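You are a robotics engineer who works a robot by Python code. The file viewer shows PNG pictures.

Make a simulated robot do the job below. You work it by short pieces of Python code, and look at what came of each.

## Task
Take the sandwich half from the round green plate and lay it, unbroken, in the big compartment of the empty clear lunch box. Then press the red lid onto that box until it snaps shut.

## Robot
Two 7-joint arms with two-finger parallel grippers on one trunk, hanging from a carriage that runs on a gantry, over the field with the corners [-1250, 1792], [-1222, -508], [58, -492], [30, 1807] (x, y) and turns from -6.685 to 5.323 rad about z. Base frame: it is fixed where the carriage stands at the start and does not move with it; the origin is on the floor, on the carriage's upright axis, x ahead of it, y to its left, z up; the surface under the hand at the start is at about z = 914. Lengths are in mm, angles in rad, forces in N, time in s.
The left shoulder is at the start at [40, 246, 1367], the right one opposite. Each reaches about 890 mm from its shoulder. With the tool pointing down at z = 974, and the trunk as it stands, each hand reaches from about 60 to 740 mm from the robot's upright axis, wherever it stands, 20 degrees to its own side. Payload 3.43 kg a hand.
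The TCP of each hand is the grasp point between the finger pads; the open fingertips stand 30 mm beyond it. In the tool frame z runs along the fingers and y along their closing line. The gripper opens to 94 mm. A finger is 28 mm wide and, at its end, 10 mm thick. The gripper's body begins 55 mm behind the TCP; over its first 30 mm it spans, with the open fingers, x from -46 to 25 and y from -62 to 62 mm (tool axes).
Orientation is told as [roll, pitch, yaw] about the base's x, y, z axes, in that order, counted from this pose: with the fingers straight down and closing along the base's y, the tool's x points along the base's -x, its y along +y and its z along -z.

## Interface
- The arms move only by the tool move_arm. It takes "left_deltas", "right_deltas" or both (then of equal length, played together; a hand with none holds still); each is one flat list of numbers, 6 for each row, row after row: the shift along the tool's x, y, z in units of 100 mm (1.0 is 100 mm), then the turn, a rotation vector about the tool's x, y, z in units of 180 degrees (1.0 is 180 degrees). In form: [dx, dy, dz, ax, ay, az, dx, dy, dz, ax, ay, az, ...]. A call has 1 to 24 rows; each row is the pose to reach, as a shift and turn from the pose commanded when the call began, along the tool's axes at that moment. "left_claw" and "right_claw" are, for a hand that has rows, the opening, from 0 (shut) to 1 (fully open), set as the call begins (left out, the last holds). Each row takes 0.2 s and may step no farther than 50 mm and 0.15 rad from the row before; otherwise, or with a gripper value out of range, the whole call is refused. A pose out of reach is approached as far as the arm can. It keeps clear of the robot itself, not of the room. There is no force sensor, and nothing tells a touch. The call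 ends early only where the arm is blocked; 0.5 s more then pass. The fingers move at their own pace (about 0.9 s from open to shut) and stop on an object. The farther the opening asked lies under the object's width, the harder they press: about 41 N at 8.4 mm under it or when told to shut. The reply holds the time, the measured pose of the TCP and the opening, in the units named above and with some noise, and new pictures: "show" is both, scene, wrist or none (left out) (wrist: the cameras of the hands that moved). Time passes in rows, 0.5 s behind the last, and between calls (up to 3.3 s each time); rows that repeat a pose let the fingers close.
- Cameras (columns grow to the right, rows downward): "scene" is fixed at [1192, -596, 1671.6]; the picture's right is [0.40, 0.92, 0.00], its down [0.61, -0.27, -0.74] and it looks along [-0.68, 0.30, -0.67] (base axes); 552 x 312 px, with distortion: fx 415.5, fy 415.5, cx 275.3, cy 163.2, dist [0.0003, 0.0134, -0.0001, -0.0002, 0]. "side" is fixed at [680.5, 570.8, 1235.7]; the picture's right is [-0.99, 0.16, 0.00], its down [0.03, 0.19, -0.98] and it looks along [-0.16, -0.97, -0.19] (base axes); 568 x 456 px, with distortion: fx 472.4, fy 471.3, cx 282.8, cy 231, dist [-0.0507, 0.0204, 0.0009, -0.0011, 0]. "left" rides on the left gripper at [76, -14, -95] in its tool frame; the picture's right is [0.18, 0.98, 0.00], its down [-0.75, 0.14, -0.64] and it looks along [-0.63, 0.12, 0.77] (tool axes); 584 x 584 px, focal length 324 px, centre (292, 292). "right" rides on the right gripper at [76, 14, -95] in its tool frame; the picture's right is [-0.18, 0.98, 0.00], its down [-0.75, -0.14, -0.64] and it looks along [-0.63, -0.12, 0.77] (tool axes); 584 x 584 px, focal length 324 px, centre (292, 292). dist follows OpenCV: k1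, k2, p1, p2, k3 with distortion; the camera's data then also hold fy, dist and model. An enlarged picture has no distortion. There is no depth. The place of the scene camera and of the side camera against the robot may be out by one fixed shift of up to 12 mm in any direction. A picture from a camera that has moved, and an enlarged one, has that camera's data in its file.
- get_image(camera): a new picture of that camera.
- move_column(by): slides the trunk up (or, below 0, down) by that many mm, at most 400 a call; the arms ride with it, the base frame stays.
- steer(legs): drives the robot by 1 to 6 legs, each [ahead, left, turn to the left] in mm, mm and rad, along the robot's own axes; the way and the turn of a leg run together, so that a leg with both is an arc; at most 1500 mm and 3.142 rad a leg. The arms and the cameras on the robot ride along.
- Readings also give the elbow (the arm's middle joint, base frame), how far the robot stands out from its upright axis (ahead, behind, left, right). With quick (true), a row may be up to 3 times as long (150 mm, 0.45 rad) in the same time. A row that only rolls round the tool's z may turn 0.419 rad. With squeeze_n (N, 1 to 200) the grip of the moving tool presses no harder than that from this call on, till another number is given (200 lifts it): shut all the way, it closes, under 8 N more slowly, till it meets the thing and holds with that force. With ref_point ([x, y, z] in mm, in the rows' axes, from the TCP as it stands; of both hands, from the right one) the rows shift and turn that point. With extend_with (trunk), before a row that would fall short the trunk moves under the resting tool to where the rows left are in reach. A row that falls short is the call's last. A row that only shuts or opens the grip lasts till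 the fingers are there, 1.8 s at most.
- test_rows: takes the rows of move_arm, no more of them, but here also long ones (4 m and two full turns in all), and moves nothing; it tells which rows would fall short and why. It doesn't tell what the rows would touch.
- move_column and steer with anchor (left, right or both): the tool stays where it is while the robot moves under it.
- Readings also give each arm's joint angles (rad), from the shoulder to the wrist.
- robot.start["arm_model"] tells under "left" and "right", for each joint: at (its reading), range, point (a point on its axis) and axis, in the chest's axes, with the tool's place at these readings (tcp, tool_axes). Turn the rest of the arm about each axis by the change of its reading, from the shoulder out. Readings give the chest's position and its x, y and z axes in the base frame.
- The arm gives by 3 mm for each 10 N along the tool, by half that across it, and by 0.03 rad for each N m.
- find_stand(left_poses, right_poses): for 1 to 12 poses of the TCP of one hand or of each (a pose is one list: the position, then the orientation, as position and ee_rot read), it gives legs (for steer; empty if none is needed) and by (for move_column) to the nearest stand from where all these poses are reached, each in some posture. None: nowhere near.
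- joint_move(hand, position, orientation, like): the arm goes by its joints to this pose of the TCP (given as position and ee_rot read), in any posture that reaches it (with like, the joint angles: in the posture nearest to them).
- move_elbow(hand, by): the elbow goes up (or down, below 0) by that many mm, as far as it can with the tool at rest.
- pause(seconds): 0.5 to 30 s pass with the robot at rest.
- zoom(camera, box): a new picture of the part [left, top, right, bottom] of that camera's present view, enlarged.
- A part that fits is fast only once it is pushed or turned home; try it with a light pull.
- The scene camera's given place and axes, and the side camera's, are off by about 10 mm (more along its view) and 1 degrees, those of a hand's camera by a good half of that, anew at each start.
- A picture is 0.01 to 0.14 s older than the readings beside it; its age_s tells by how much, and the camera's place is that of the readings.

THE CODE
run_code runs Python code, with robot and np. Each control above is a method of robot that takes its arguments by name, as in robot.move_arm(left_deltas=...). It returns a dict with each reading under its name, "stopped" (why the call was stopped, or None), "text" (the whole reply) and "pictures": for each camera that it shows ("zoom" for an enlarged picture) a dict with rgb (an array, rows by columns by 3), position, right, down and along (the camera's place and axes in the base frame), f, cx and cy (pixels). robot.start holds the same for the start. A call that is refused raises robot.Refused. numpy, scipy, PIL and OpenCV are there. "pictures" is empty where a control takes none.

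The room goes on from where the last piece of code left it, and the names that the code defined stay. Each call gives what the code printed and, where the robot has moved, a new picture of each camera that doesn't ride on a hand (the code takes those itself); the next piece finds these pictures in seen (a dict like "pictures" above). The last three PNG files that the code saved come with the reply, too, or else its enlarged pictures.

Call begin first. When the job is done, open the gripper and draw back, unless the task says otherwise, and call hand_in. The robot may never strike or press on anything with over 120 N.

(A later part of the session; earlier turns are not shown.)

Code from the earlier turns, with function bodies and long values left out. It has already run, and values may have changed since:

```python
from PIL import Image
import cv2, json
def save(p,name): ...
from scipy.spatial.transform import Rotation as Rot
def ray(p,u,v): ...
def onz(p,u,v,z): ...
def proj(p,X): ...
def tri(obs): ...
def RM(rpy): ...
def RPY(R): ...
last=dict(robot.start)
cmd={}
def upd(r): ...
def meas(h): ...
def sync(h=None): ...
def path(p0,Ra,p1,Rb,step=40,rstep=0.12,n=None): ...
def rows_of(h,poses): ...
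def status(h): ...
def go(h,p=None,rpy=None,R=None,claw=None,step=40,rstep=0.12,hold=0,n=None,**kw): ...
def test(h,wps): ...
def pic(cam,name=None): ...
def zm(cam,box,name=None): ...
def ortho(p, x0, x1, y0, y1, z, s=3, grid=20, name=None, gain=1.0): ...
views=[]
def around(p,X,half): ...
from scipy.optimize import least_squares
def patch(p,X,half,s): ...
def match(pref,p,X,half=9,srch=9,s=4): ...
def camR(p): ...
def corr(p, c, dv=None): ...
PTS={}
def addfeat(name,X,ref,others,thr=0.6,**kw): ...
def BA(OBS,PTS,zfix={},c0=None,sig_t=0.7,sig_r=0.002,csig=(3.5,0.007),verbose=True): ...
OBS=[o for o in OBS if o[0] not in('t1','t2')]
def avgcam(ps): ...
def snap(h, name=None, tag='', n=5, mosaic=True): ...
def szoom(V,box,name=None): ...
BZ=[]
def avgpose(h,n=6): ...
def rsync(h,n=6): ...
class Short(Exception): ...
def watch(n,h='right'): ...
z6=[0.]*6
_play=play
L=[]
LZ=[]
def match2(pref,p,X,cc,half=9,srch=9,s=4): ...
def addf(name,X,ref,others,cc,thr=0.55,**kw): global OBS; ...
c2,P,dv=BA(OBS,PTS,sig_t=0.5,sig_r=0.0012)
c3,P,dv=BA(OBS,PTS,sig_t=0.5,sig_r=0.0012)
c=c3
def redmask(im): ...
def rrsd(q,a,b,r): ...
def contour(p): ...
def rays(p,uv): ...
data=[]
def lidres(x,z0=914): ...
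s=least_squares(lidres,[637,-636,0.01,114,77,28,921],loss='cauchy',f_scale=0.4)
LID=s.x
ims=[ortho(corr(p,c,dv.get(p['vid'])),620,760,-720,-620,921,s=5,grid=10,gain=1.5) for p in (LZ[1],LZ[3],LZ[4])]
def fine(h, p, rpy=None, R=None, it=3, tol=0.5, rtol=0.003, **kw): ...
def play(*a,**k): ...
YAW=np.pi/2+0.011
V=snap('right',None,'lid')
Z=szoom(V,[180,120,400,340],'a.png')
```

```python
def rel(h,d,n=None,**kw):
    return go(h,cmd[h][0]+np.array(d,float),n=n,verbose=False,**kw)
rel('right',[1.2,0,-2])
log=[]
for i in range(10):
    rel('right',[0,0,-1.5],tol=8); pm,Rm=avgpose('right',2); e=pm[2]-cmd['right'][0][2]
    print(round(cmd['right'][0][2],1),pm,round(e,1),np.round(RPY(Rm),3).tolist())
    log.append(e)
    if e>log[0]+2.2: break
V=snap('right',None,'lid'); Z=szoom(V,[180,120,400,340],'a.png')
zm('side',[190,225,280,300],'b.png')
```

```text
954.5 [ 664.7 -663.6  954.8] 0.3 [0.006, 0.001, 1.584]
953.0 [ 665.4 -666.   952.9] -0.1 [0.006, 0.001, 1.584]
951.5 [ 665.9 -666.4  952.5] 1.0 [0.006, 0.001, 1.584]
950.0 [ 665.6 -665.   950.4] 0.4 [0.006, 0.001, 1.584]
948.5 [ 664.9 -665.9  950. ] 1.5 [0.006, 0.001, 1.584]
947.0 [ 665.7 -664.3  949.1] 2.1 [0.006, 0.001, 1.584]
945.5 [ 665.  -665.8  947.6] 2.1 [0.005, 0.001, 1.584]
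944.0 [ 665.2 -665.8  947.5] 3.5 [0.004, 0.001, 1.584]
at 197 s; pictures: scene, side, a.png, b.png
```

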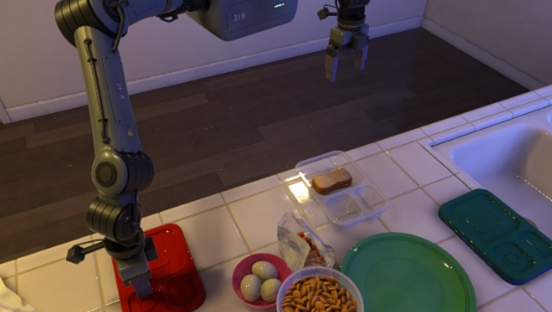

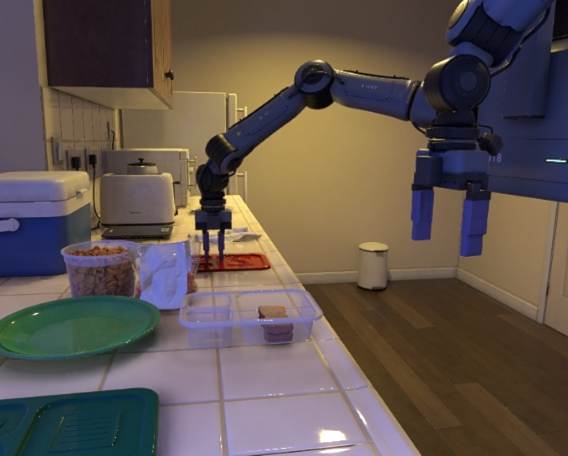

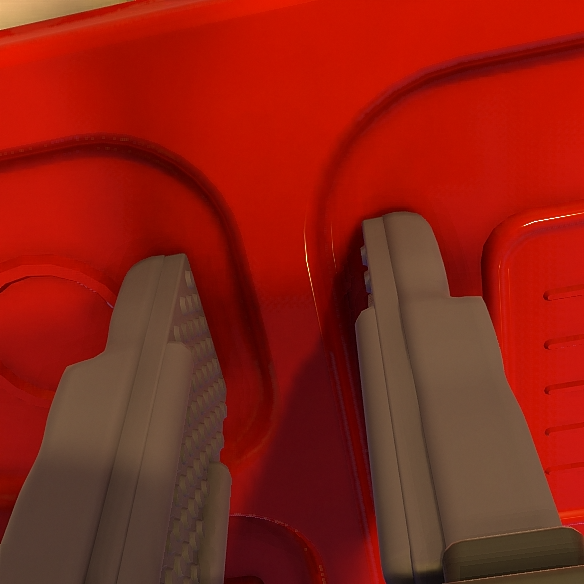

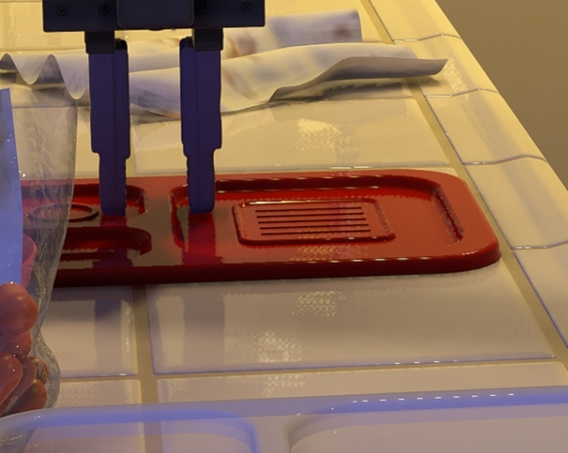

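```python
rel('right',[0,0,1.5],tol=8)
r=upd(robot.move_arm(right_deltas=z6,right_claw=0,squeeze_n=20)); print(r['right_opening'],r['right_position']); watch(3)
V=snap('right',None,'lid'); Z=szoom(V,[180,120,400,340],'a.png'); G0=V
rel('right',[0,0,12],n=6,tol=8); watch(3); status('right')
V=snap('right','c.png','lid'); G1=V
zm('side',[190,225,280,300],'b.png')
```

```text
10.3 [666.0, -664.8, 947.5]
[10.3, 10.3, 10.3]
[10.3, 10.3, 10.3]
right pos [ 662.6 -666.7  958.4] rot [0.0, 0.002, 1.579] open 10.3 elbow [407.5, -609.1, 1377.2] t 204.7
at 205 s; pictures: scene, side, a.png, c.png, b.png
```

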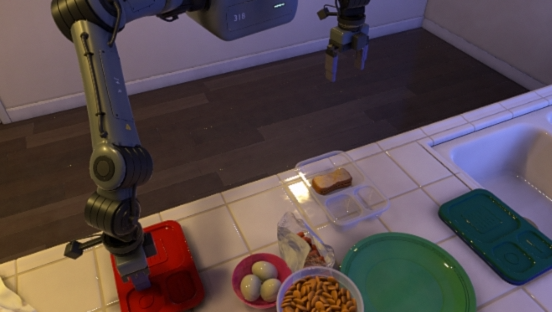

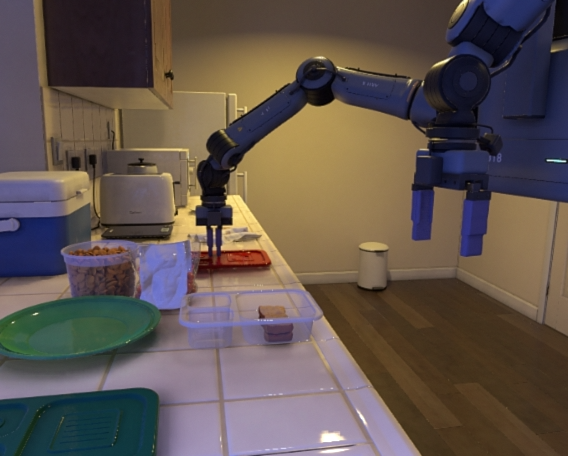

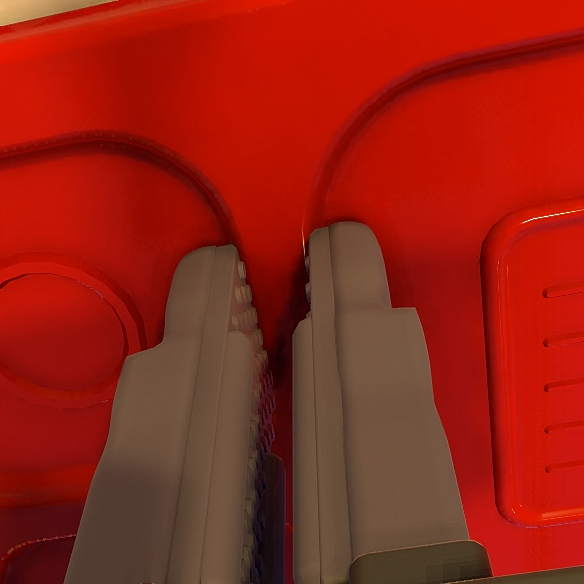

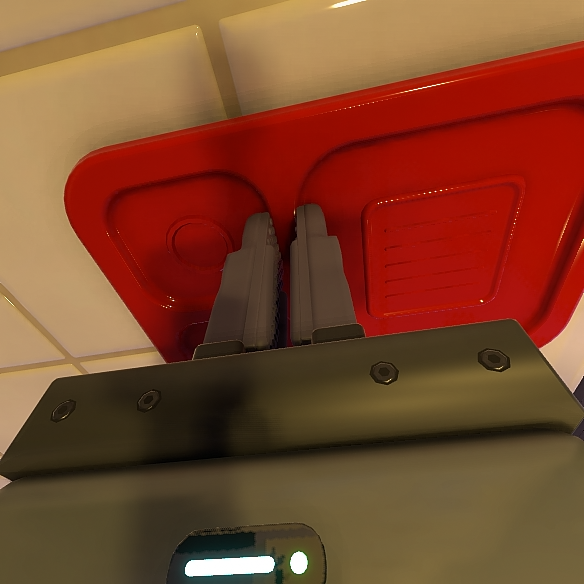

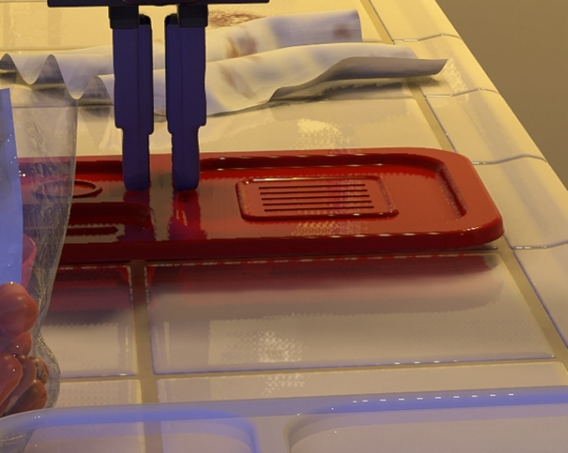

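```python
watch(4)
G2=snap('right',None,'lid')
def cmpmask(a,b):
    ma,mb=redmask(a['rgb']),redmask(b['rgb']); return int((ma&~mb).sum()),int((mb&~ma).sum()),int(ma.sum())
print(cmpmask(G0,G1),cmpmask(G1,G2))
# the box from earlier views, contrast raised
def enh(im,k=5):
    f=im.astype(np.float32); g=f-cv2.GaussianBlur(f,(0,0),12); return np.clip(128+k*cv2.GaussianBlur(g,(0,0),0.8),0,255).astype(np.uint8)
def gridon(im,x0,y0,s,grid=10):
    im=im.copy(); H,W=im.shape[:2]; ov=im.copy()
    for x in range(int(np.ceil(x0/grid)*grid),int(x0+H/s),grid):
        r=int(round((x-x0)*s)); cv2.line(ov,(0,r),(W,r),(0,255,0),1); cv2.putText(im,str(x),(0,r-2),0,0.35,(255,255,255),1); cv2.putText(ov,str(x),(0,r-2),0,0.35,(255,255,255),1)
    for y in range(int(np.ceil(y0/grid)*grid),int(y0+W/s),grid):
        cc=int(round((y-y0)*s)); cv2.line(ov,(cc,0),(cc,H),(0,255,0),1); cv2.putText(im,str(y),(cc+1,10),0,0.35,(255,255,255),1); cv2.putText(ov,str(y),(cc+1,10),0,0.35,(255,255,255),1)
    return cv2.addWeighted(ov,0.2,im,0.8,0)
ims=[gridon(enh(ortho(corr(p,c),490,740,-265,-90,958,s=4,grid=0)),490,-265,4) for p in BZ]
Image.fromarray(np.hstack(ims[:2])).save('a.png');Image.fromarray(np.hstack(ims[2:])).save('b.png')
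```

```text
[10.3, 10.3, 10.3, 10.3]
(295, 149, 102936) (50, 39, 102790)
at 208 s; pictures: scene, side, a.png, b.png
```

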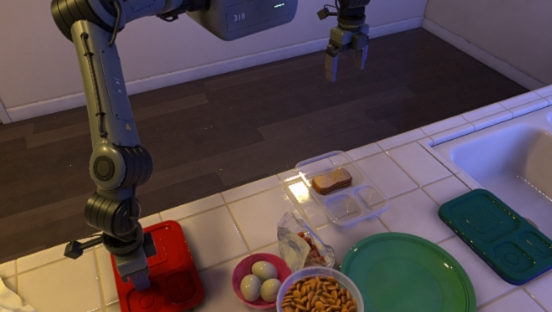

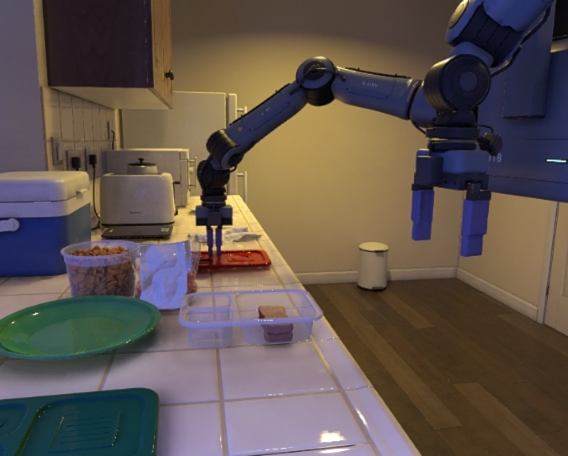

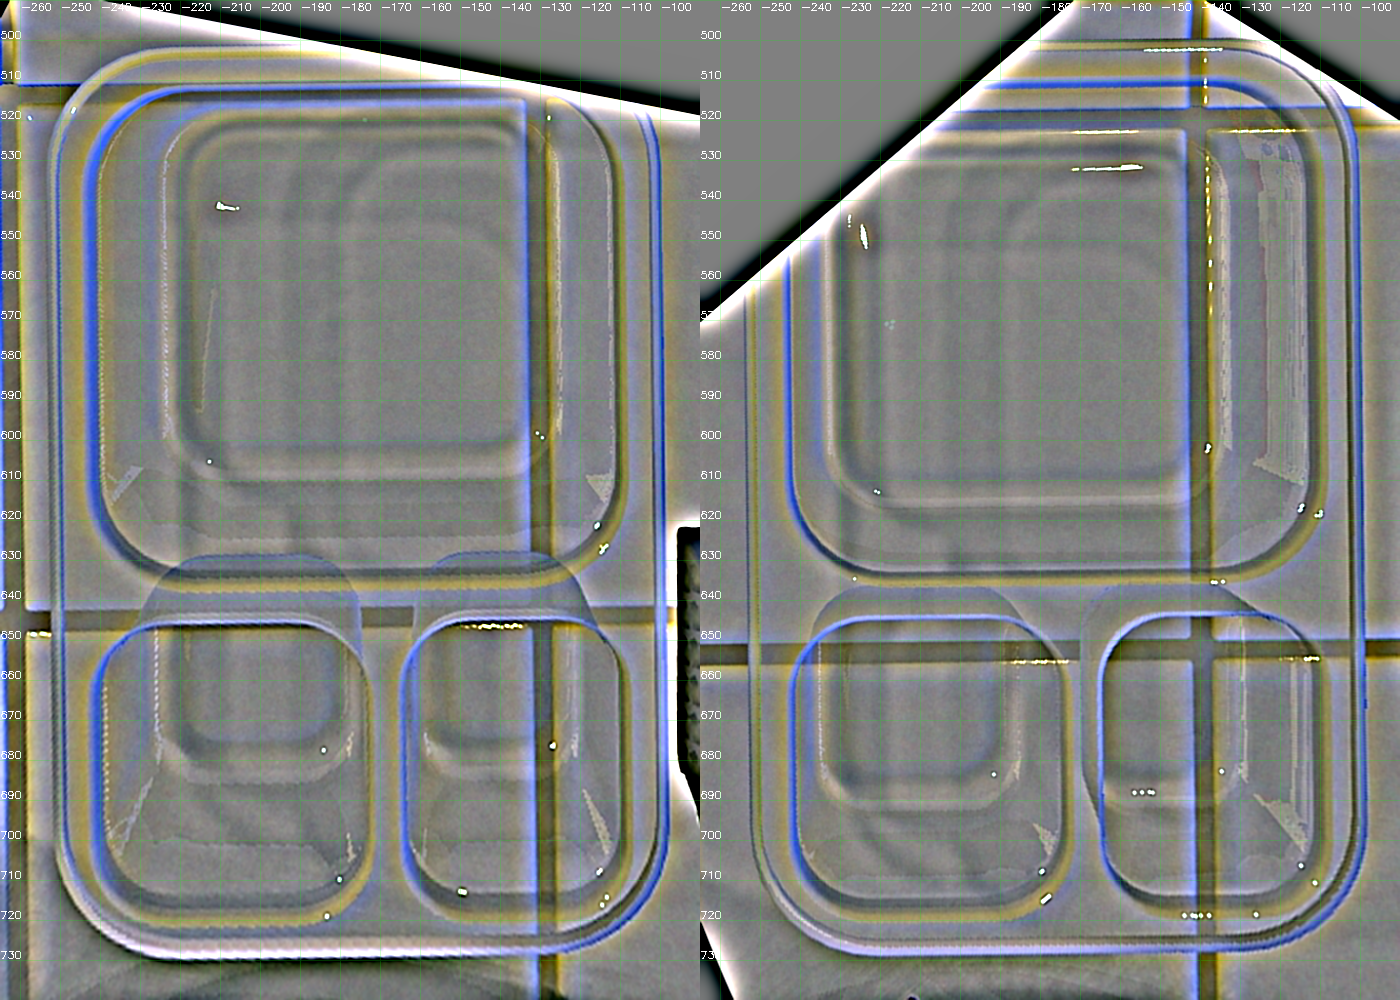

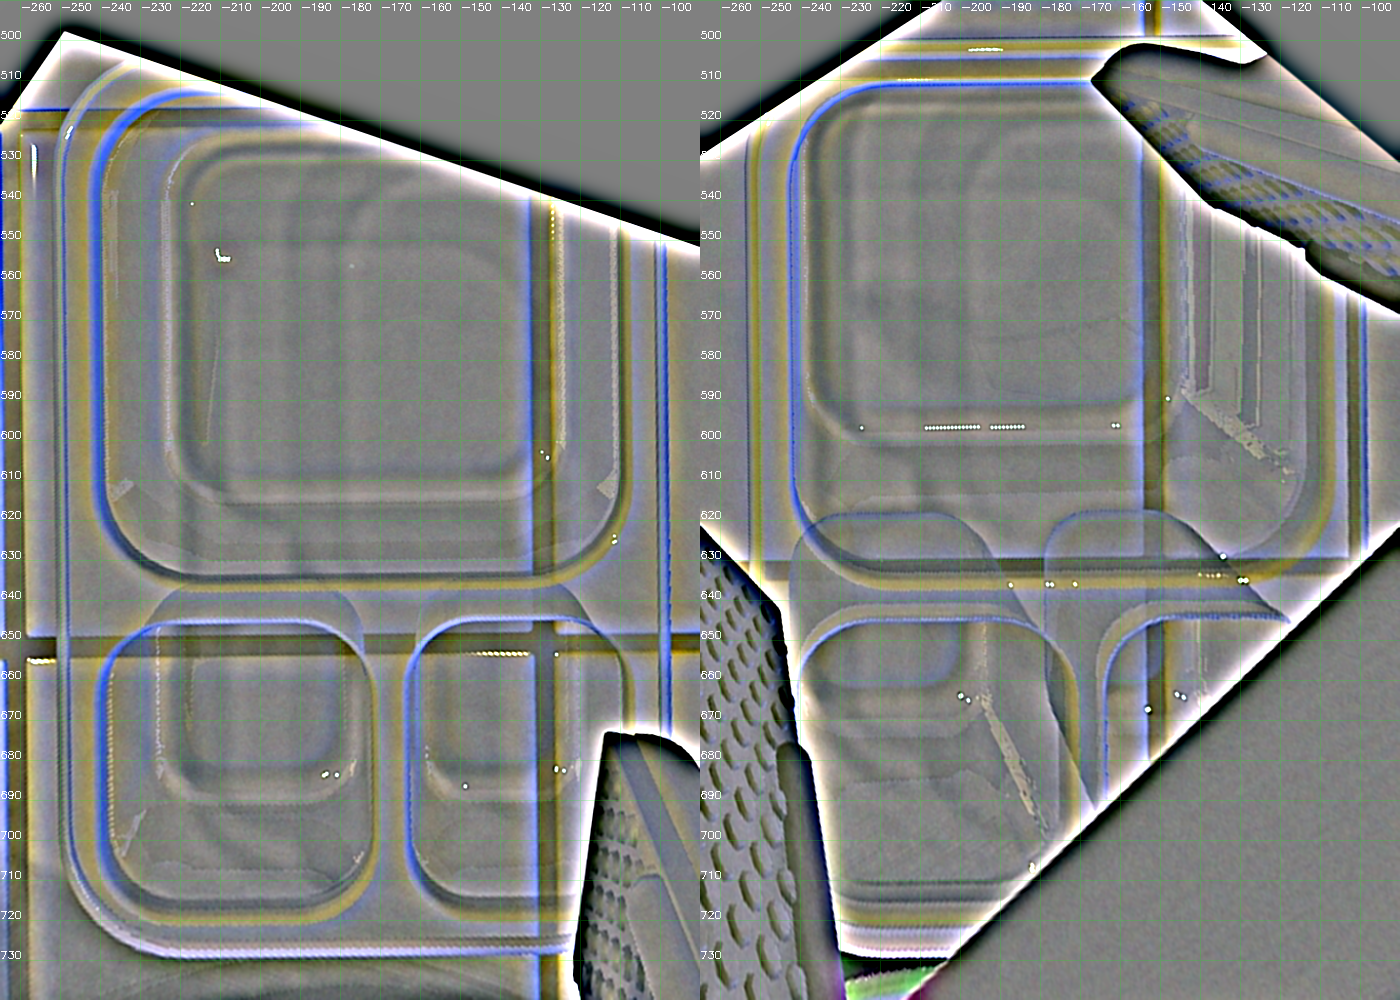

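```python
def lidfit(V,pose=None,show=None):
    # the lid's centre and turn from its outline; the lid is taken as level with the tool, its edge 28..33 mm under the TCP
    pm,Rm=pose if pose is not None else avgpose('right',4)
    q=corr(V,c); m=redmask(V['rgb']); k=contour(V)
    # keep points whose outside is bright (not the fingers)
    g=cv2.dilate(V['rgb'][...,1],np.ones((5,5))); k=k[g[k[:,1].astype(int),k[:,0].astype(int)]>70]
    o,d=rays(q,k); ot=Rm.T@(o-pm); dt=d@Rm
    def res(x):
        sds=[]
        for z in (33.5,30.0):
            X=ot+dt*((z-ot[2])/dt[:,2])[:,None]; ca,sa=np.cos(x[2]),np.sin(x[2]); qq=(X[:,:2]-x[:2])@np.array([[ca,-sa],[sa,ca]])
            sds.append(rrsd(qq,LID[4],LID[3],LID[5]))
        return np.minimum(*sds)
    s=least_squares(res,[-30,25,0],loss='cauchy',f_scale=0.4); print('lid in tool',np.round(s.x,3).tolist(),np.median(np.abs(s.fun)),len(k))
    return s.x
LT=lidfit(G2)
go('right',[655,-666,1030],step=10)
go('right',[630,-666,1105],step=15)
G3=snap('right',None,'lid'); print(cmpmask(G2,G3))
hd=last['robot x, y, heading']; d=np.array([-3,330.]); ca,sa=np.cos(hd[2]),np.sin(hd[2])
r=upd(robot.steer(legs=[[float(ca*d[0]+sa*d[1]),float(-sa*d[0]+ca*d[1]),0]])); print(r['text'])
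rsync('right'); G4=snap('right','a.png','lid'); print(cmpmask(G2,G4)); LT=lidfit(G4)
test('right',[([640,-205,1105],[0,0,YAW]),([640,-205,975],[0,0,YAW])])
```

```text
lid in tool [-30.307, 23.926, 0.001] 0.15795824519548773 999
right pos [ 655.2 -665.9 1030. ] rot [0.0, 0.002, 1.579] open 10.3 elbow [382.3, -612.8, 1429.1] t 212.4
right pos [ 632.7 -666.9 1106.4] rot [0.0, 0.002, 1.579] open 10.3 elbow [345.4, -618.6, 1476.2] t 213.9
(307, 424, 102779)
time_s: 217.2
left_position: [354.2, 309.4, 1120.5]
left_ee_rot: [0.001, 0.001, 0.197]
left_opening: 94.0
left_joint angles: [2.541, 0.302, -2.299, 2.321, -0.712, 0.463, -2.836]
left_elbow: [218.7, 511.2, 1558.2]
right_position: [627.2, -335.5, 1105.2]
right_ee_rot: [0.0, 0.0, 1.573]
right_opening: 10.3
right_joint angles: [-0.63, 2.374, -0.016, 1.412, -0.836, 0.731, 0.599]
right_elbow: [341.8, -286.7, 1472.1]
trunk travel left (down, up): [-530.0, 251.0]
robot x, y, heading: [41.4, 143.3, 0.197]
stands out: [533.0, 94.0, 404.0, 686.0]
chest position: [41.9, 145.5, 1296.6]
chest axes: [[0.9807, 0.1954, 0.0], [-0.1954, 0.9807, 0.0001], [0.0, -0.0001, 1.0]]
sync right [ 627.2 -335.1 1105.2] [0.0, 0.0, 1.573]
(521, 5971, 102779)
lid in tool [-28.396, 24.997, -0.0] 0.11525732835221447 690
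every row is in reach
at 223 s; pictures: scene, side, a.png
```

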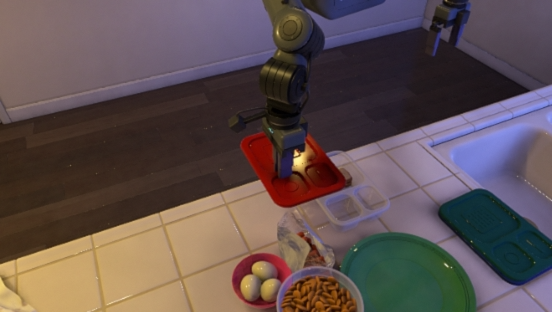

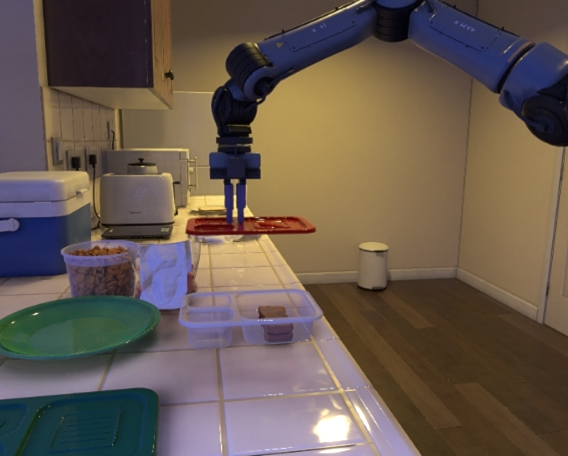

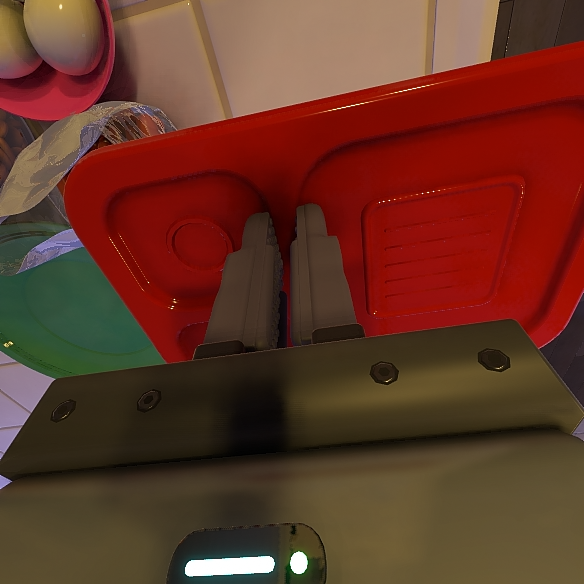

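```python
rel_t=np.array([p['tcp'][1].T@(p['position']-p['tcp'][0]) for p in views]); rel_R=[p['tcp'][1].T@camR(p) for p in views]
print(rel_t.mean(0),rel_t.std(0),len(views))
U,_,Vt=np.linalg.svd(np.mean(rel_R,0)); MR=U@Vt; MT=rel_t.mean(0)
print(np.std([Rot.from_matrix(MR.T@r).as_rotvec() for r in rel_R],0).round(4).tolist())
for i in range(4):
    upd(robot.pause(seconds=0.5)); a=robot.get_image(camera='right')['pictures']['right']; b=robot.get_image(camera='right')['pictures']['right']
    print(last['right_position'],last['right_ee_rot'],a['position'],b['position'])
def remount(p):
    t,R=p['tcp']; q=p; 
    if 'pos_rep' not in p: p['pos_rep']=np.array(p['position']); p['R_rep']=camR(p)
    p['position']=t+R@MT; p['right'],p['down'],p['along']=(R@MR).T
allp={id(p):p for p in views+BZ+LZ+[o[1] for o in OBS]}
c_old=c.copy()
print('reported poses'); _=BA(OBS,PTS,zfix={'t_h':(914,2),'t_e':(914,2),'t_g':(914,2)},sig_t=0.8,sig_r=0.0015)
for p in allp.values(): remount(p)
print('from TCP'); c4,P4,dv4=BA(OBS,PTS,zfix={'t_h':(914,2),'t_e':(914,2),'t_g':(914,2)},sig_t=0.8,sig_r=0.0015)
print(np.std(list(_[2].values()),0).round(4).tolist(),np.std(list(dv4.values()),0).round(4).tolist())
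```

```text
[ 76.7  14.2 -94.6] [1.2 1.1 0.9] 32
[0.0014, 0.0014, 0.0016]
[627.2, -335.1, 1105.2] [0.0, 0.0, 1.573] [ 613.3 -411.5 1201. ] [ 613.3 -411.5 1201. ]
[627.1, -335.1, 1105.2] [0.0, 0.0, 1.573] [ 613.3 -411.5 1201. ] [ 613.3 -411.5 1201. ]
[627.2, -335.1, 1105.2] [0.0, 0.0, 1.573] [ 613.3 -411.5 1201. ] [ 613.3 -411.5 1201. ]
[627.2, -335.1, 1105.2] [0.0, 0.0, 1.573] [ 613.3 -411.5 1201. ] [ 613.3 -411.5 1201. ]
reported poses
cam [1.06, 2.47, 3.55] [0.0053, 0.0018, 0.0074] sd [0.87, 1.39, 1.83] [0.0026, 0.0034, 0.0044] rms 0.5659636155201949
l_bar [ 702.5 -597.4  913.7] [0.9 0.8 1.4]
l_c1 [ 673.6 -692.9  917. ] [0.8 0.8 1.5]
l_c2 [ 673.9 -616.6  916.7] [0.8 0.7 1.4]
l_circ [ 702.8 -665.5  914.2] [0.9 0.8 1.5]
l_lines [ 621.3 -640.   914.1] [0.6 0.6 1.4]
l_lines0 [ 577.4 -639.9  914.9] [0.7 0.7 1.5]
l_sq1 [ 627.2 -670.5  914.2] [0.7 0.7 1.4]
l_sq2 [ 627.4 -609.6  914.9] [0.7 0.7 1.5]
sw0 [ 856.6 -197.1  944.1] [0.9 0.7 2.6]
sw1 [ 873.  -177.4  946. ] [1.  0.7 2.6]
sw2 [ 901.6 -177.9  942.5] [1.1 0.7 2.5]
sw3 [ 911.8 -192.2  946.1] [1.2 0.7 2.6]
sw4 [ 904.9 -199.   946. ] [1.2 0.8 2.6]
sw5 [ 886.6 -189.6  943. ] [1.1 0.7 2.6]
t_a [ 675.9 -746.   907.5] [1.8 1.6 3.6]
t_c [ 826.4 -587.2  909.8] [2.1 1.4 2.2]
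t_d [ 671.1 -433.6  909.2] [1.3 1.8 1.8]
t_e [ 516.3 -592.   912.9] [1.  0.9 1.5]
t_g [ 670.7 -552.9  914.6] [0.8 1.  1.3]
t_h [ 753.7 -592.4  914.8] [1.3 1.  1.4]
from TCP
cam [0.77, 3.69, 2.88] [0.0051, 0.0045, 0.0044] sd [0.88, 1.39, 1.75] [0.0026, 0.0035, 0.0043] rms 0.5724321589553898
l_bar [ 703.9 -596.7  913.8] [0.9 0.8 1.4]
l_c1 [ 675.1 -692.8  917.2] [0.8 0.7 1.5]
l_c2 [ 675.3 -616.1  916.8] [0.7 0.7 1.4]
l_circ [ 704.4 -665.1  914.4] [0.9 0.7 1.5]
l_lines [ 622.5 -639.7  914. ] [0.6 0.6 1.4]
l_lines0 [ 578.4 -639.8  914.9] [0.7 0.6 1.6]
l_sq1 [ 628.6 -670.4  914.2] [0.7 0.6 1.5]
l_sq2 [ 628.6 -609.2  914.9] [0.7 0.7 1.5]
sw0 [ 857.7 -196.7  945.8] [0.9 0.7 2.5]
sw1 [ 873.9 -177.   948.1] [0.9 0.6 2.5]
sw2 [ 902.2 -177.2  945.1] [1.1 0.7 2.4]
sw3 [ 912.4 -191.5  948.6] [1.2 0.7 2.5]
sw4 [ 905.7 -198.3  948.5] [1.2 0.7 2.5]
sw5 [ 887.6 -189.   945.1] [1.  0.7 2.5]
t_a [ 677.7 -746.1  907.7] [1.8 1.5 3.5]
t_c [ 828.5 -586.   909.7] [2.1 1.4 2.3]
t_d [ 671.9 -432.1  909. ] [1.3 1.8 1.8]
t_e [ 516.7 -591.7  912.2] [1.  0.9 1.6]
t_g [ 671.9 -552.   914.4] [0.8 1.  1.4]
t_h [ 755.2 -591.6  915.2] [1.2 1.  1.4]
[0.6453, 0.3468, 0.5132, 0.0003, 0.0004, 0.0002] [0.6513, 0.3308, 0.2505, 0.0003, 0.0003, 0.0004]
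at 225 s; pictures: scene, side
```

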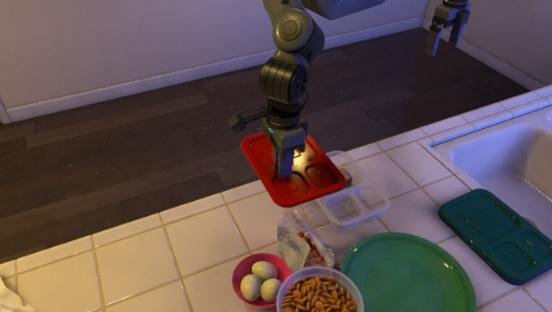

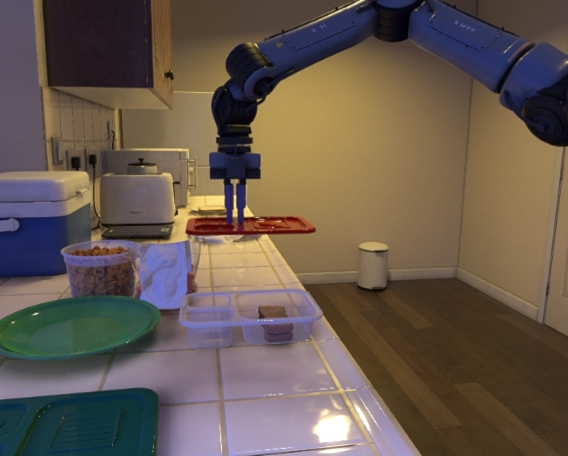

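```python
c=c4
_snap=snap
def snap(h,name=None,tag='',n=3):
    p=_snap(h,name,tag,n)
    if h=='right': remount(p)
    return p
LT=lidfit(G2,G2['tcp']); LT4=lidfit(G4,G4['tcp'])
BOXC=np.array([615.3,-175.3]); BYAW=0.011
Rt=RM([0,0,np.pi/2+BYAW])
tgt=BOXC-(Rt@np.array([LT[0],LT[1],0]))[:2]; print(tgt)
go('right',[tgt[0]-10,tgt[1],1105],R=Rt,step=15)
go('right',[tgt[0],tgt[1],1040],R=Rt,step=10)
go('right',[tgt[0],tgt[1],1004],R=Rt,step=8)
V=snap('right','a.png','over'); print(cmpmask(G2,V))
zm('side',[170,260,330,360],'b.png'); zm('scene',[285,135,400,235],'c.png')
```

```text
lid in tool [-28.393, 26.015, -0.006] 0.16450480339918272 999
lid in tool [-28.302, 26.014, -0.005] 0.1140061172286444 690
[ 641.6 -203.4]
right pos [ 632.3 -203.8 1105.1] rot [-0.001, 0.003, 1.579] open 10.3 elbow [356.9, -267.7, 1475.5] t 227.4
right pos [ 642.1 -203.1 1040.4] rot [-0.001, 0.002, 1.581] open 10.3 elbow [383.1, -263.2, 1439.7] t 229.4
right pos [ 643.4 -202.2 1004.3] rot [-0.001, 0.002, 1.579] open 10.3 elbow [396.2, -262.5, 1423.3] t 230.7
(1778, 521, 102779)
at 232 s; pictures: scene, side, a.png, b.png, c.png
```

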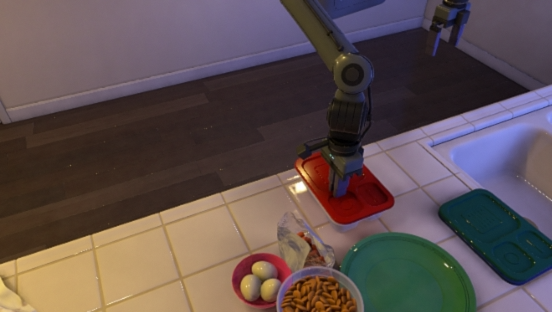

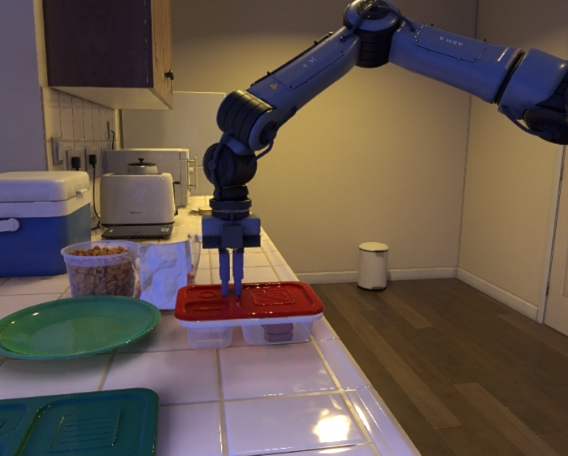

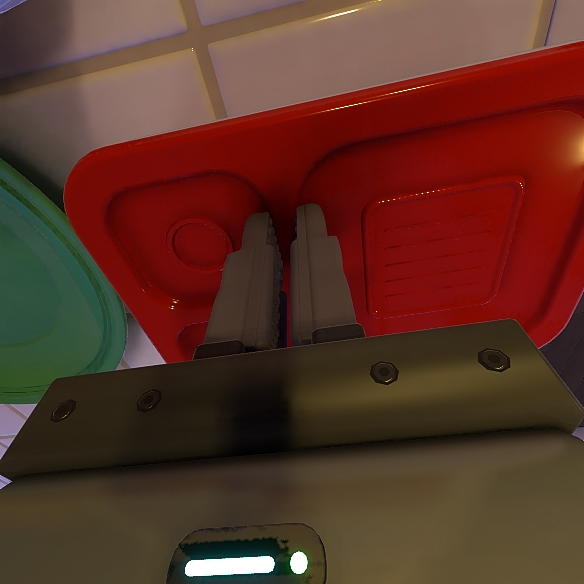

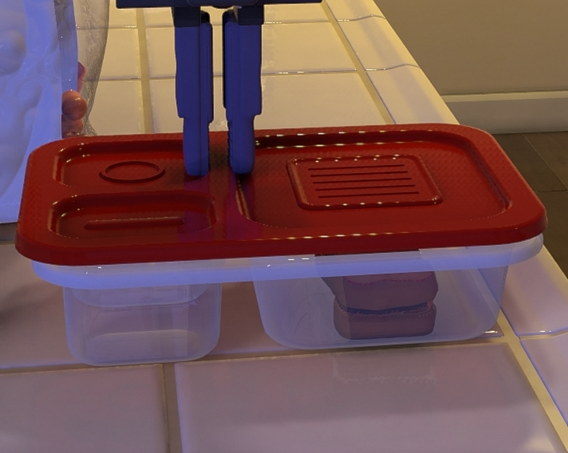

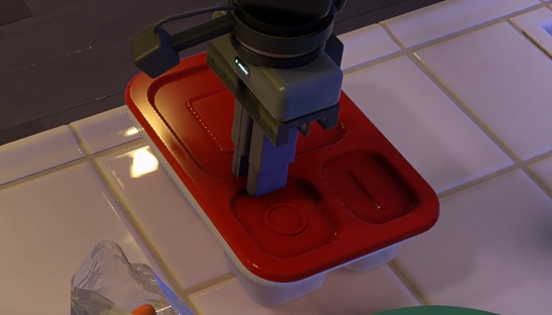

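```python
def rrect(cx,cy,yaw,a,b,r,z,n=12):
    pts=[]
    for sx,sy,t0 in ((1,1,0),(-1,1,90),(-1,-1,180),(1,-1,270)):
        for t in np.radians(np.linspace(t0,t0+90,n)): pts.append([sx*(a-r)+r*np.cos(t),sy*(b-r)+r*np.sin(t)])
    pts=np.array(pts); ca,sa=np.cos(yaw),np.sin(yaw)
    return np.c_[pts@np.array([[ca,sa],[-sa,ca]])+[cx,cy],np.full(len(pts),z)]
def lidnow(z=33.5):
    pm,Rm=meas('right'); q=rrect(LT[0],LT[1],LT[2],LID[4],LID[3],LID[5],z); return pm+q@Rm.T
def over(p,curves,k=2):
    im=cv2.resize(p['rgb'],None,fx=k,fy=k,interpolation=cv2.INTER_CUBIC)
    for X,col in curves:
        uv=(proj(p,X)+0.0)*k; cv2.polylines(im,[np.round(uv*16).astype(np.int32)],True,col,1,cv2.LINE_AA,4)
    return im
BM=rrect(*BOXC,BYAW,114.2,76.7,28,958)
Zs=zm('side',[170,260,330,360]); Zc=zm('scene',[285,135,400,235])
for p in (Zs,Zc):
    for X in (BM,lidnow()):
        uv=proj(p,X); print(uv.min(0),uv.max(0))
Image.fromarray(over(Zs,[(BM,(0,255,0)),(lidnow(),(255,255,0))])).save('a.png')
Image.fromarray(over(Zc,[(BM,(0,255,0)),(lidnow(),(255,255,0))])).save('b.png')
Z=szoom(V,[30,30,330,330],'c.png')
```

```text
[ 23.7 154.1] [539.5 292.3]
[ 16.  130.1] [540.2 266.9]
[122.1  66. ] [424.3 306.5]
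[122.3  54.3] [432.8 297.2]
at 232 s; pictures: a.png, b.png, c.png
```

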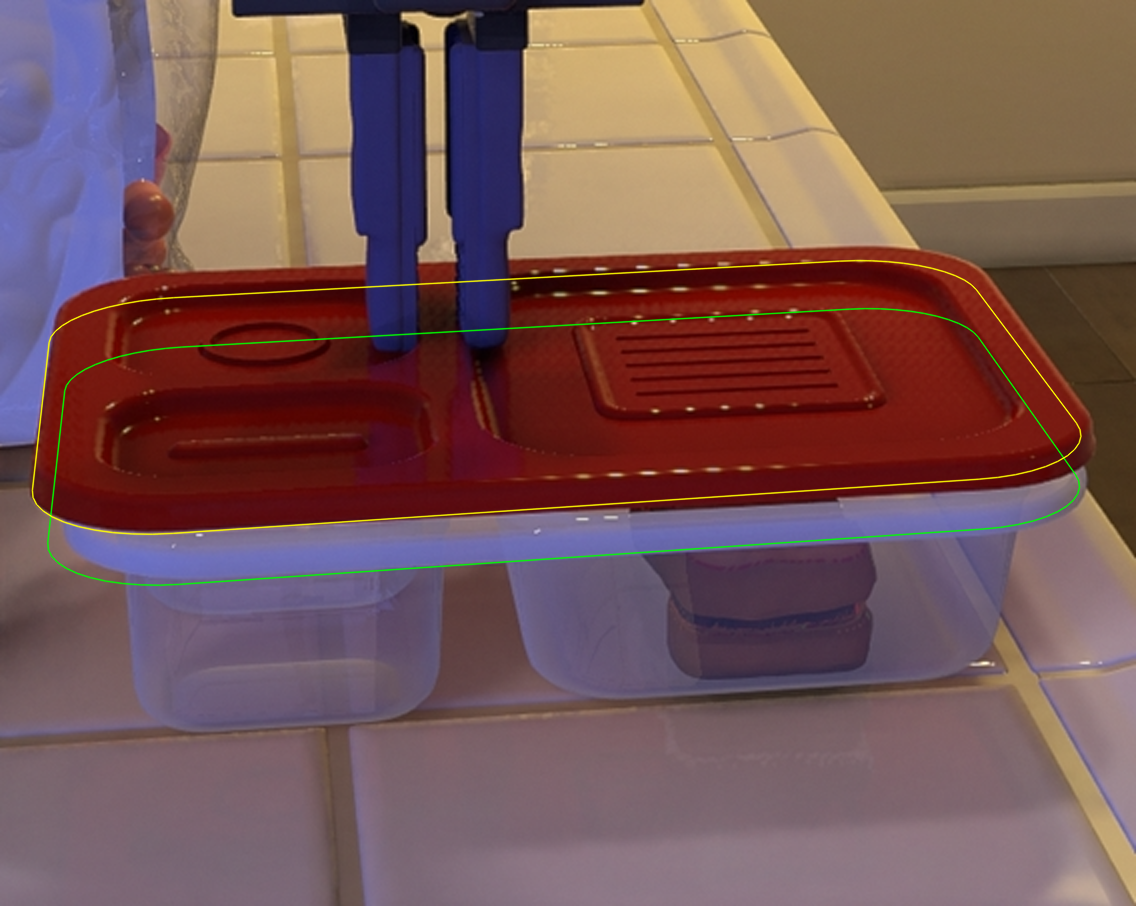

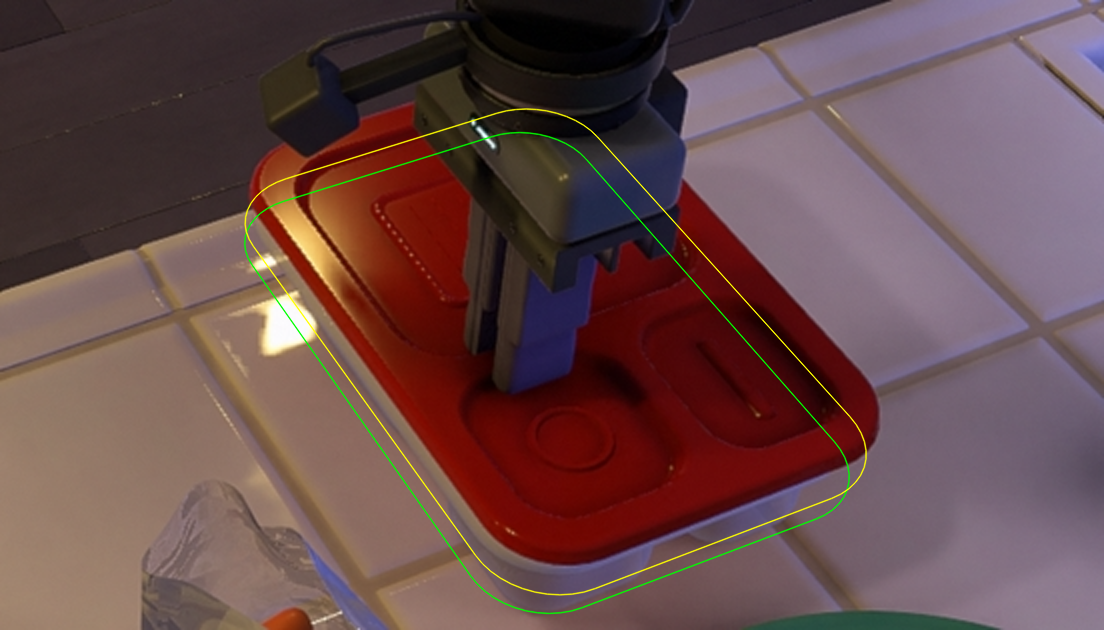

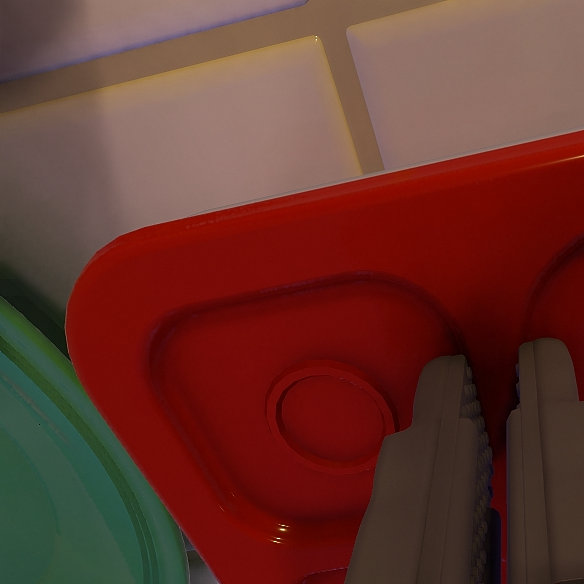

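```python
rel('right',[-2.7,-1.5,-4],n=3); status('right'); print(cmd['right'][0])
def ends():
    a=zm('side',[170,285,225,335]); b=zm('side',[280,285,335,335])
    return np.hstack([a['rgb'],b['rgb']])
Image.fromarray(ends()).save('a.png')
a=zm('right',[60,90,210,240]); b=zm('right',[230,40,380,190]); d=zm('right',[434,0,584,150])
Image.fromarray(np.clip(np.hstack([a['rgb'],b['rgb'],d['rgb']])*1.6,0,255).astype(np.uint8)).save('b.png')
zm('scene',[285,135,400,235],'c.png')
```

```text
right pos [ 639.9 -204.6 1001.1] rot [-0.001, 0.002, 1.581] open 10.3 elbow [390.7, -266.5, 1422.5] t 232.4
[ 638.9 -204.9 1000. ]
at 232 s; pictures: scene, side, a.png, b.png, c.png
```

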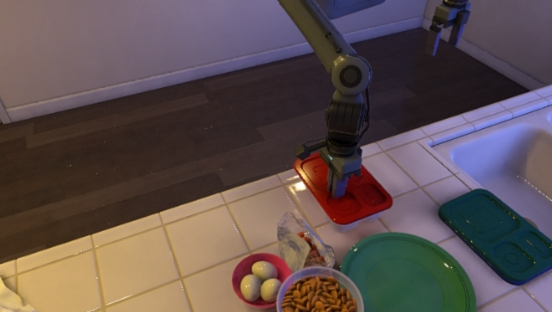

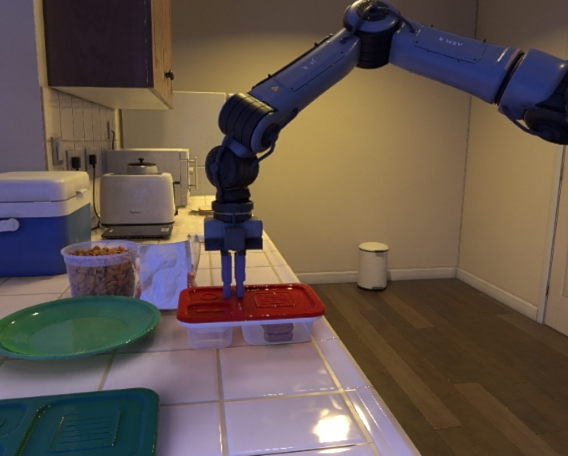

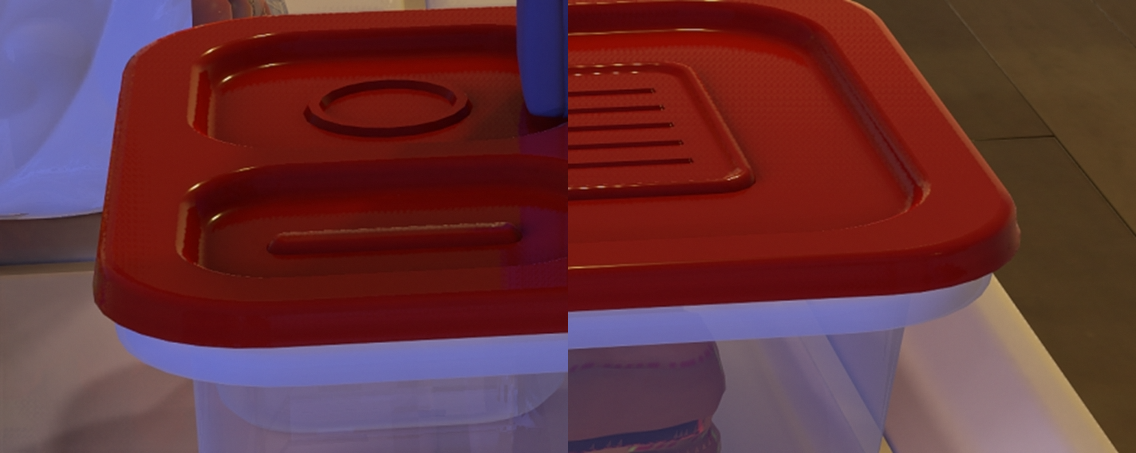

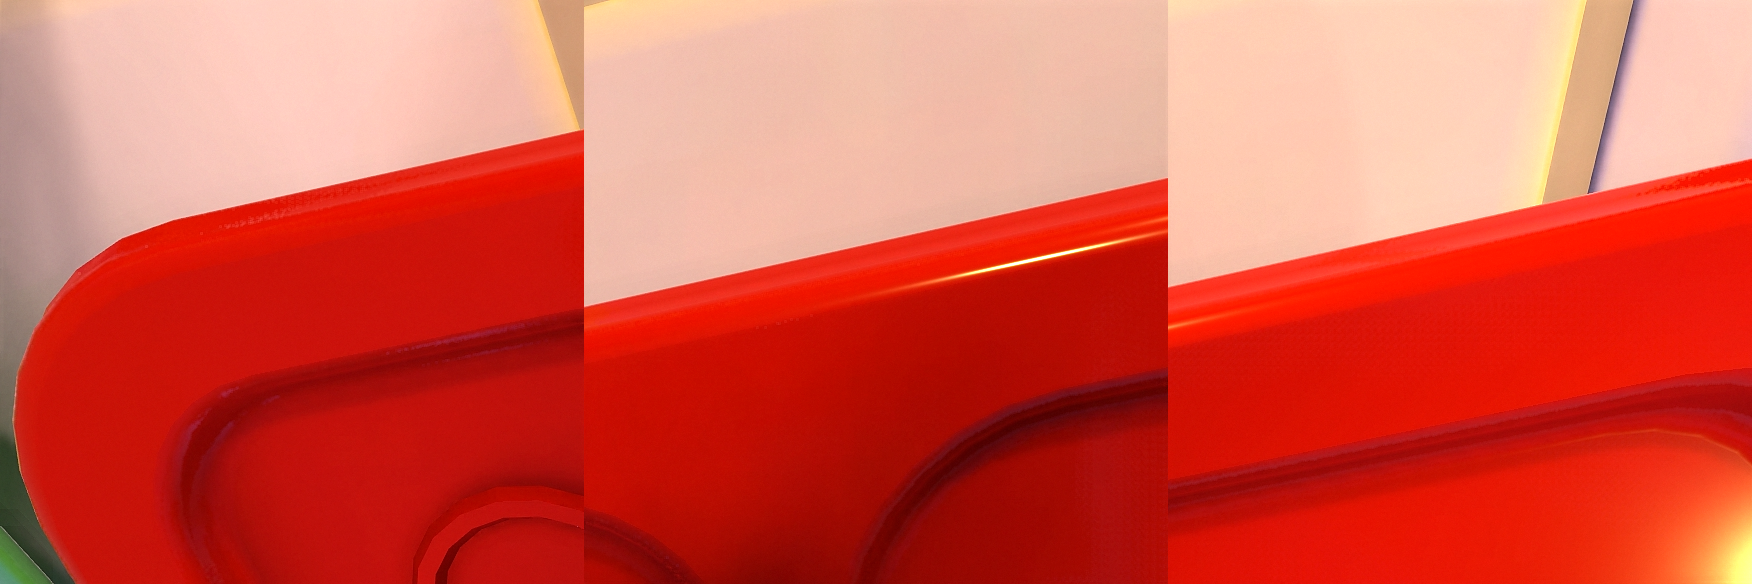

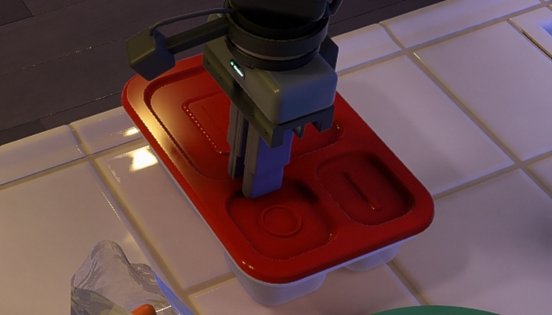

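```python
rel('right',[0.5,0.3,-2])
for i in range(8):
    rel('right',[0,0,-1.5],tol=9); pm,Rm=meas('right'); e=pm[2]-cmd['right'][0][2]
    print(round(cmd['right'][0][2],1),pm,round(e,1),np.round(RPY(Rm),3).tolist(),last['right_opening'])
    if e>3: break
Image.fromarray(ends()).save('a.png')
zm('side',[170,260,330,360],'b.png')
zm('scene',[285,135,400,235],'c.png')
```

```text
996.5 [ 640.6 -204.1  996.4] -0.1 [-0.001, 0.002, 1.579] 10.3
995.0 [ 640.8 -204.3  996.1] 1.1 [0.001, 0.003, 1.579] 10.3
993.5 [ 642.1 -205.   996.5] 3.0 [0.001, 0.007, 1.578] 10.3
992.0 [ 642.4 -204.9  996.3] 4.3 [0.001, 0.009, 1.577] 10.3
at 235 s; pictures: scene, side, a.png, b.png, c.png
```

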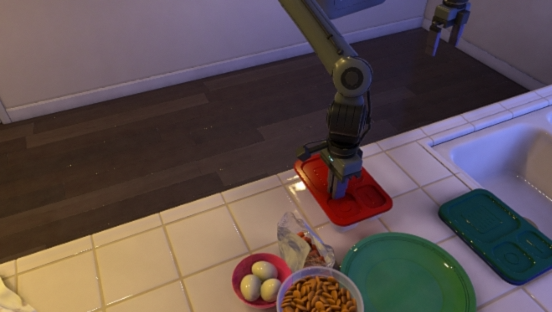

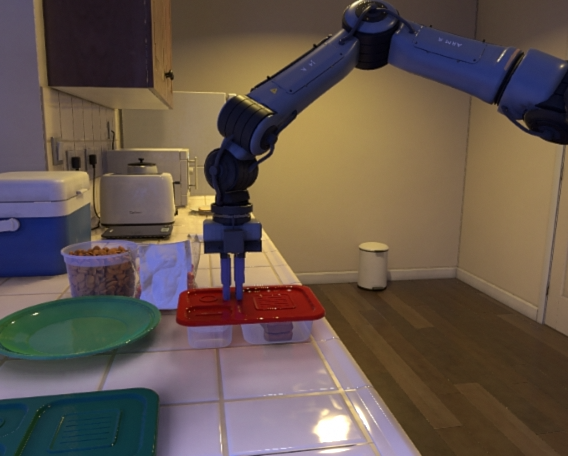

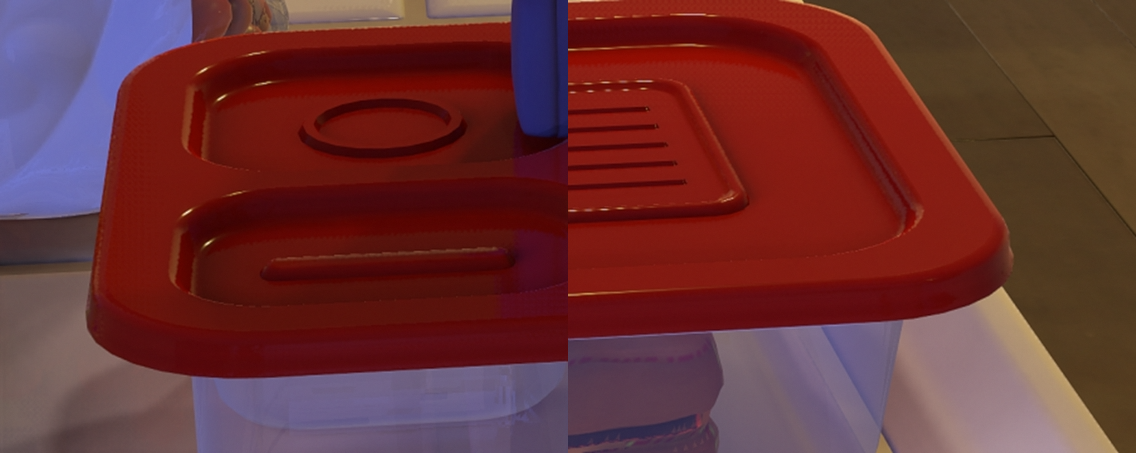

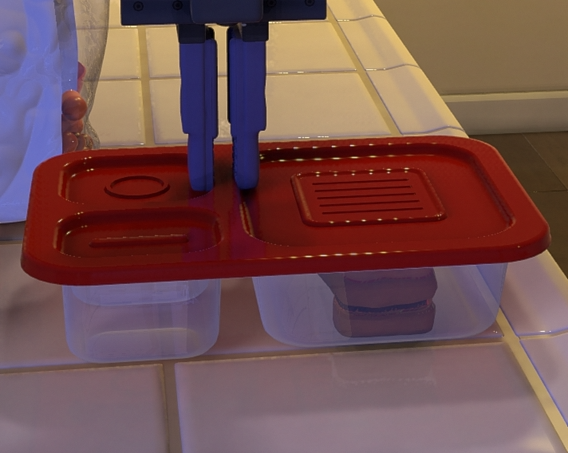

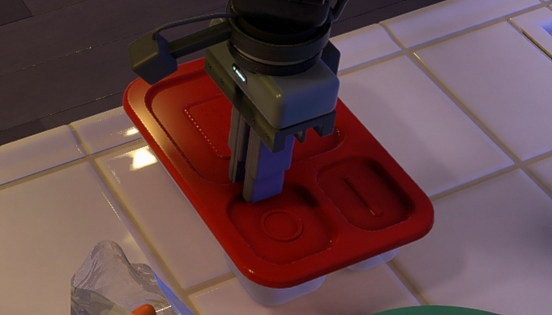

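```python
rel('right',[0,0,3.5],tol=9); status('right')
r=upd(robot.move_arm(right_deltas=z6,right_claw=24/94)); print(r['right_opening']); watch(1)
rel('right',[0,0,25],n=5)
E0=ends(); Image.fromarray(E0).save('a.png')
S0=zm('side',[170,260,330,360],'b.png')
go('right',[590,-175,1100],[0,0,1.0],claw=1.0,squeeze_n=200)
go('right',[560,-175,1130],[0,0,0.0])
VA=snap('right',None,'on'); ZA=szoom(VA,around(VA,[615,-175,965],170))
C0=zm('scene',[285,135,400,235])
ortho(corr(ZA,c),485,745,-275,-75,967,s=3.5,grid=10,name='c.png',gain=1.3)
```

```text
right pos [ 642.  -205.5  996.2] rot [0.003, 0.005, 1.58] open 10.3 elbow [393.5, -262.7, 1416.2] t 235.3
23.9
[23.9]
right pos [ 591.1 -173.8 1099.5] rot [-0.003, 0.0, 1.0] open 94.1 elbow [339.7, -297.0, 1460.2] t 239.4
right pos [ 561.2 -175.  1131.5] rot [0.0, -0.001, -0.001] open 94.1 elbow [315.3, -321.9, 1461.2] t 241.7
at 243 s; pictures: scene, side, a.png, b.png, c.png
```

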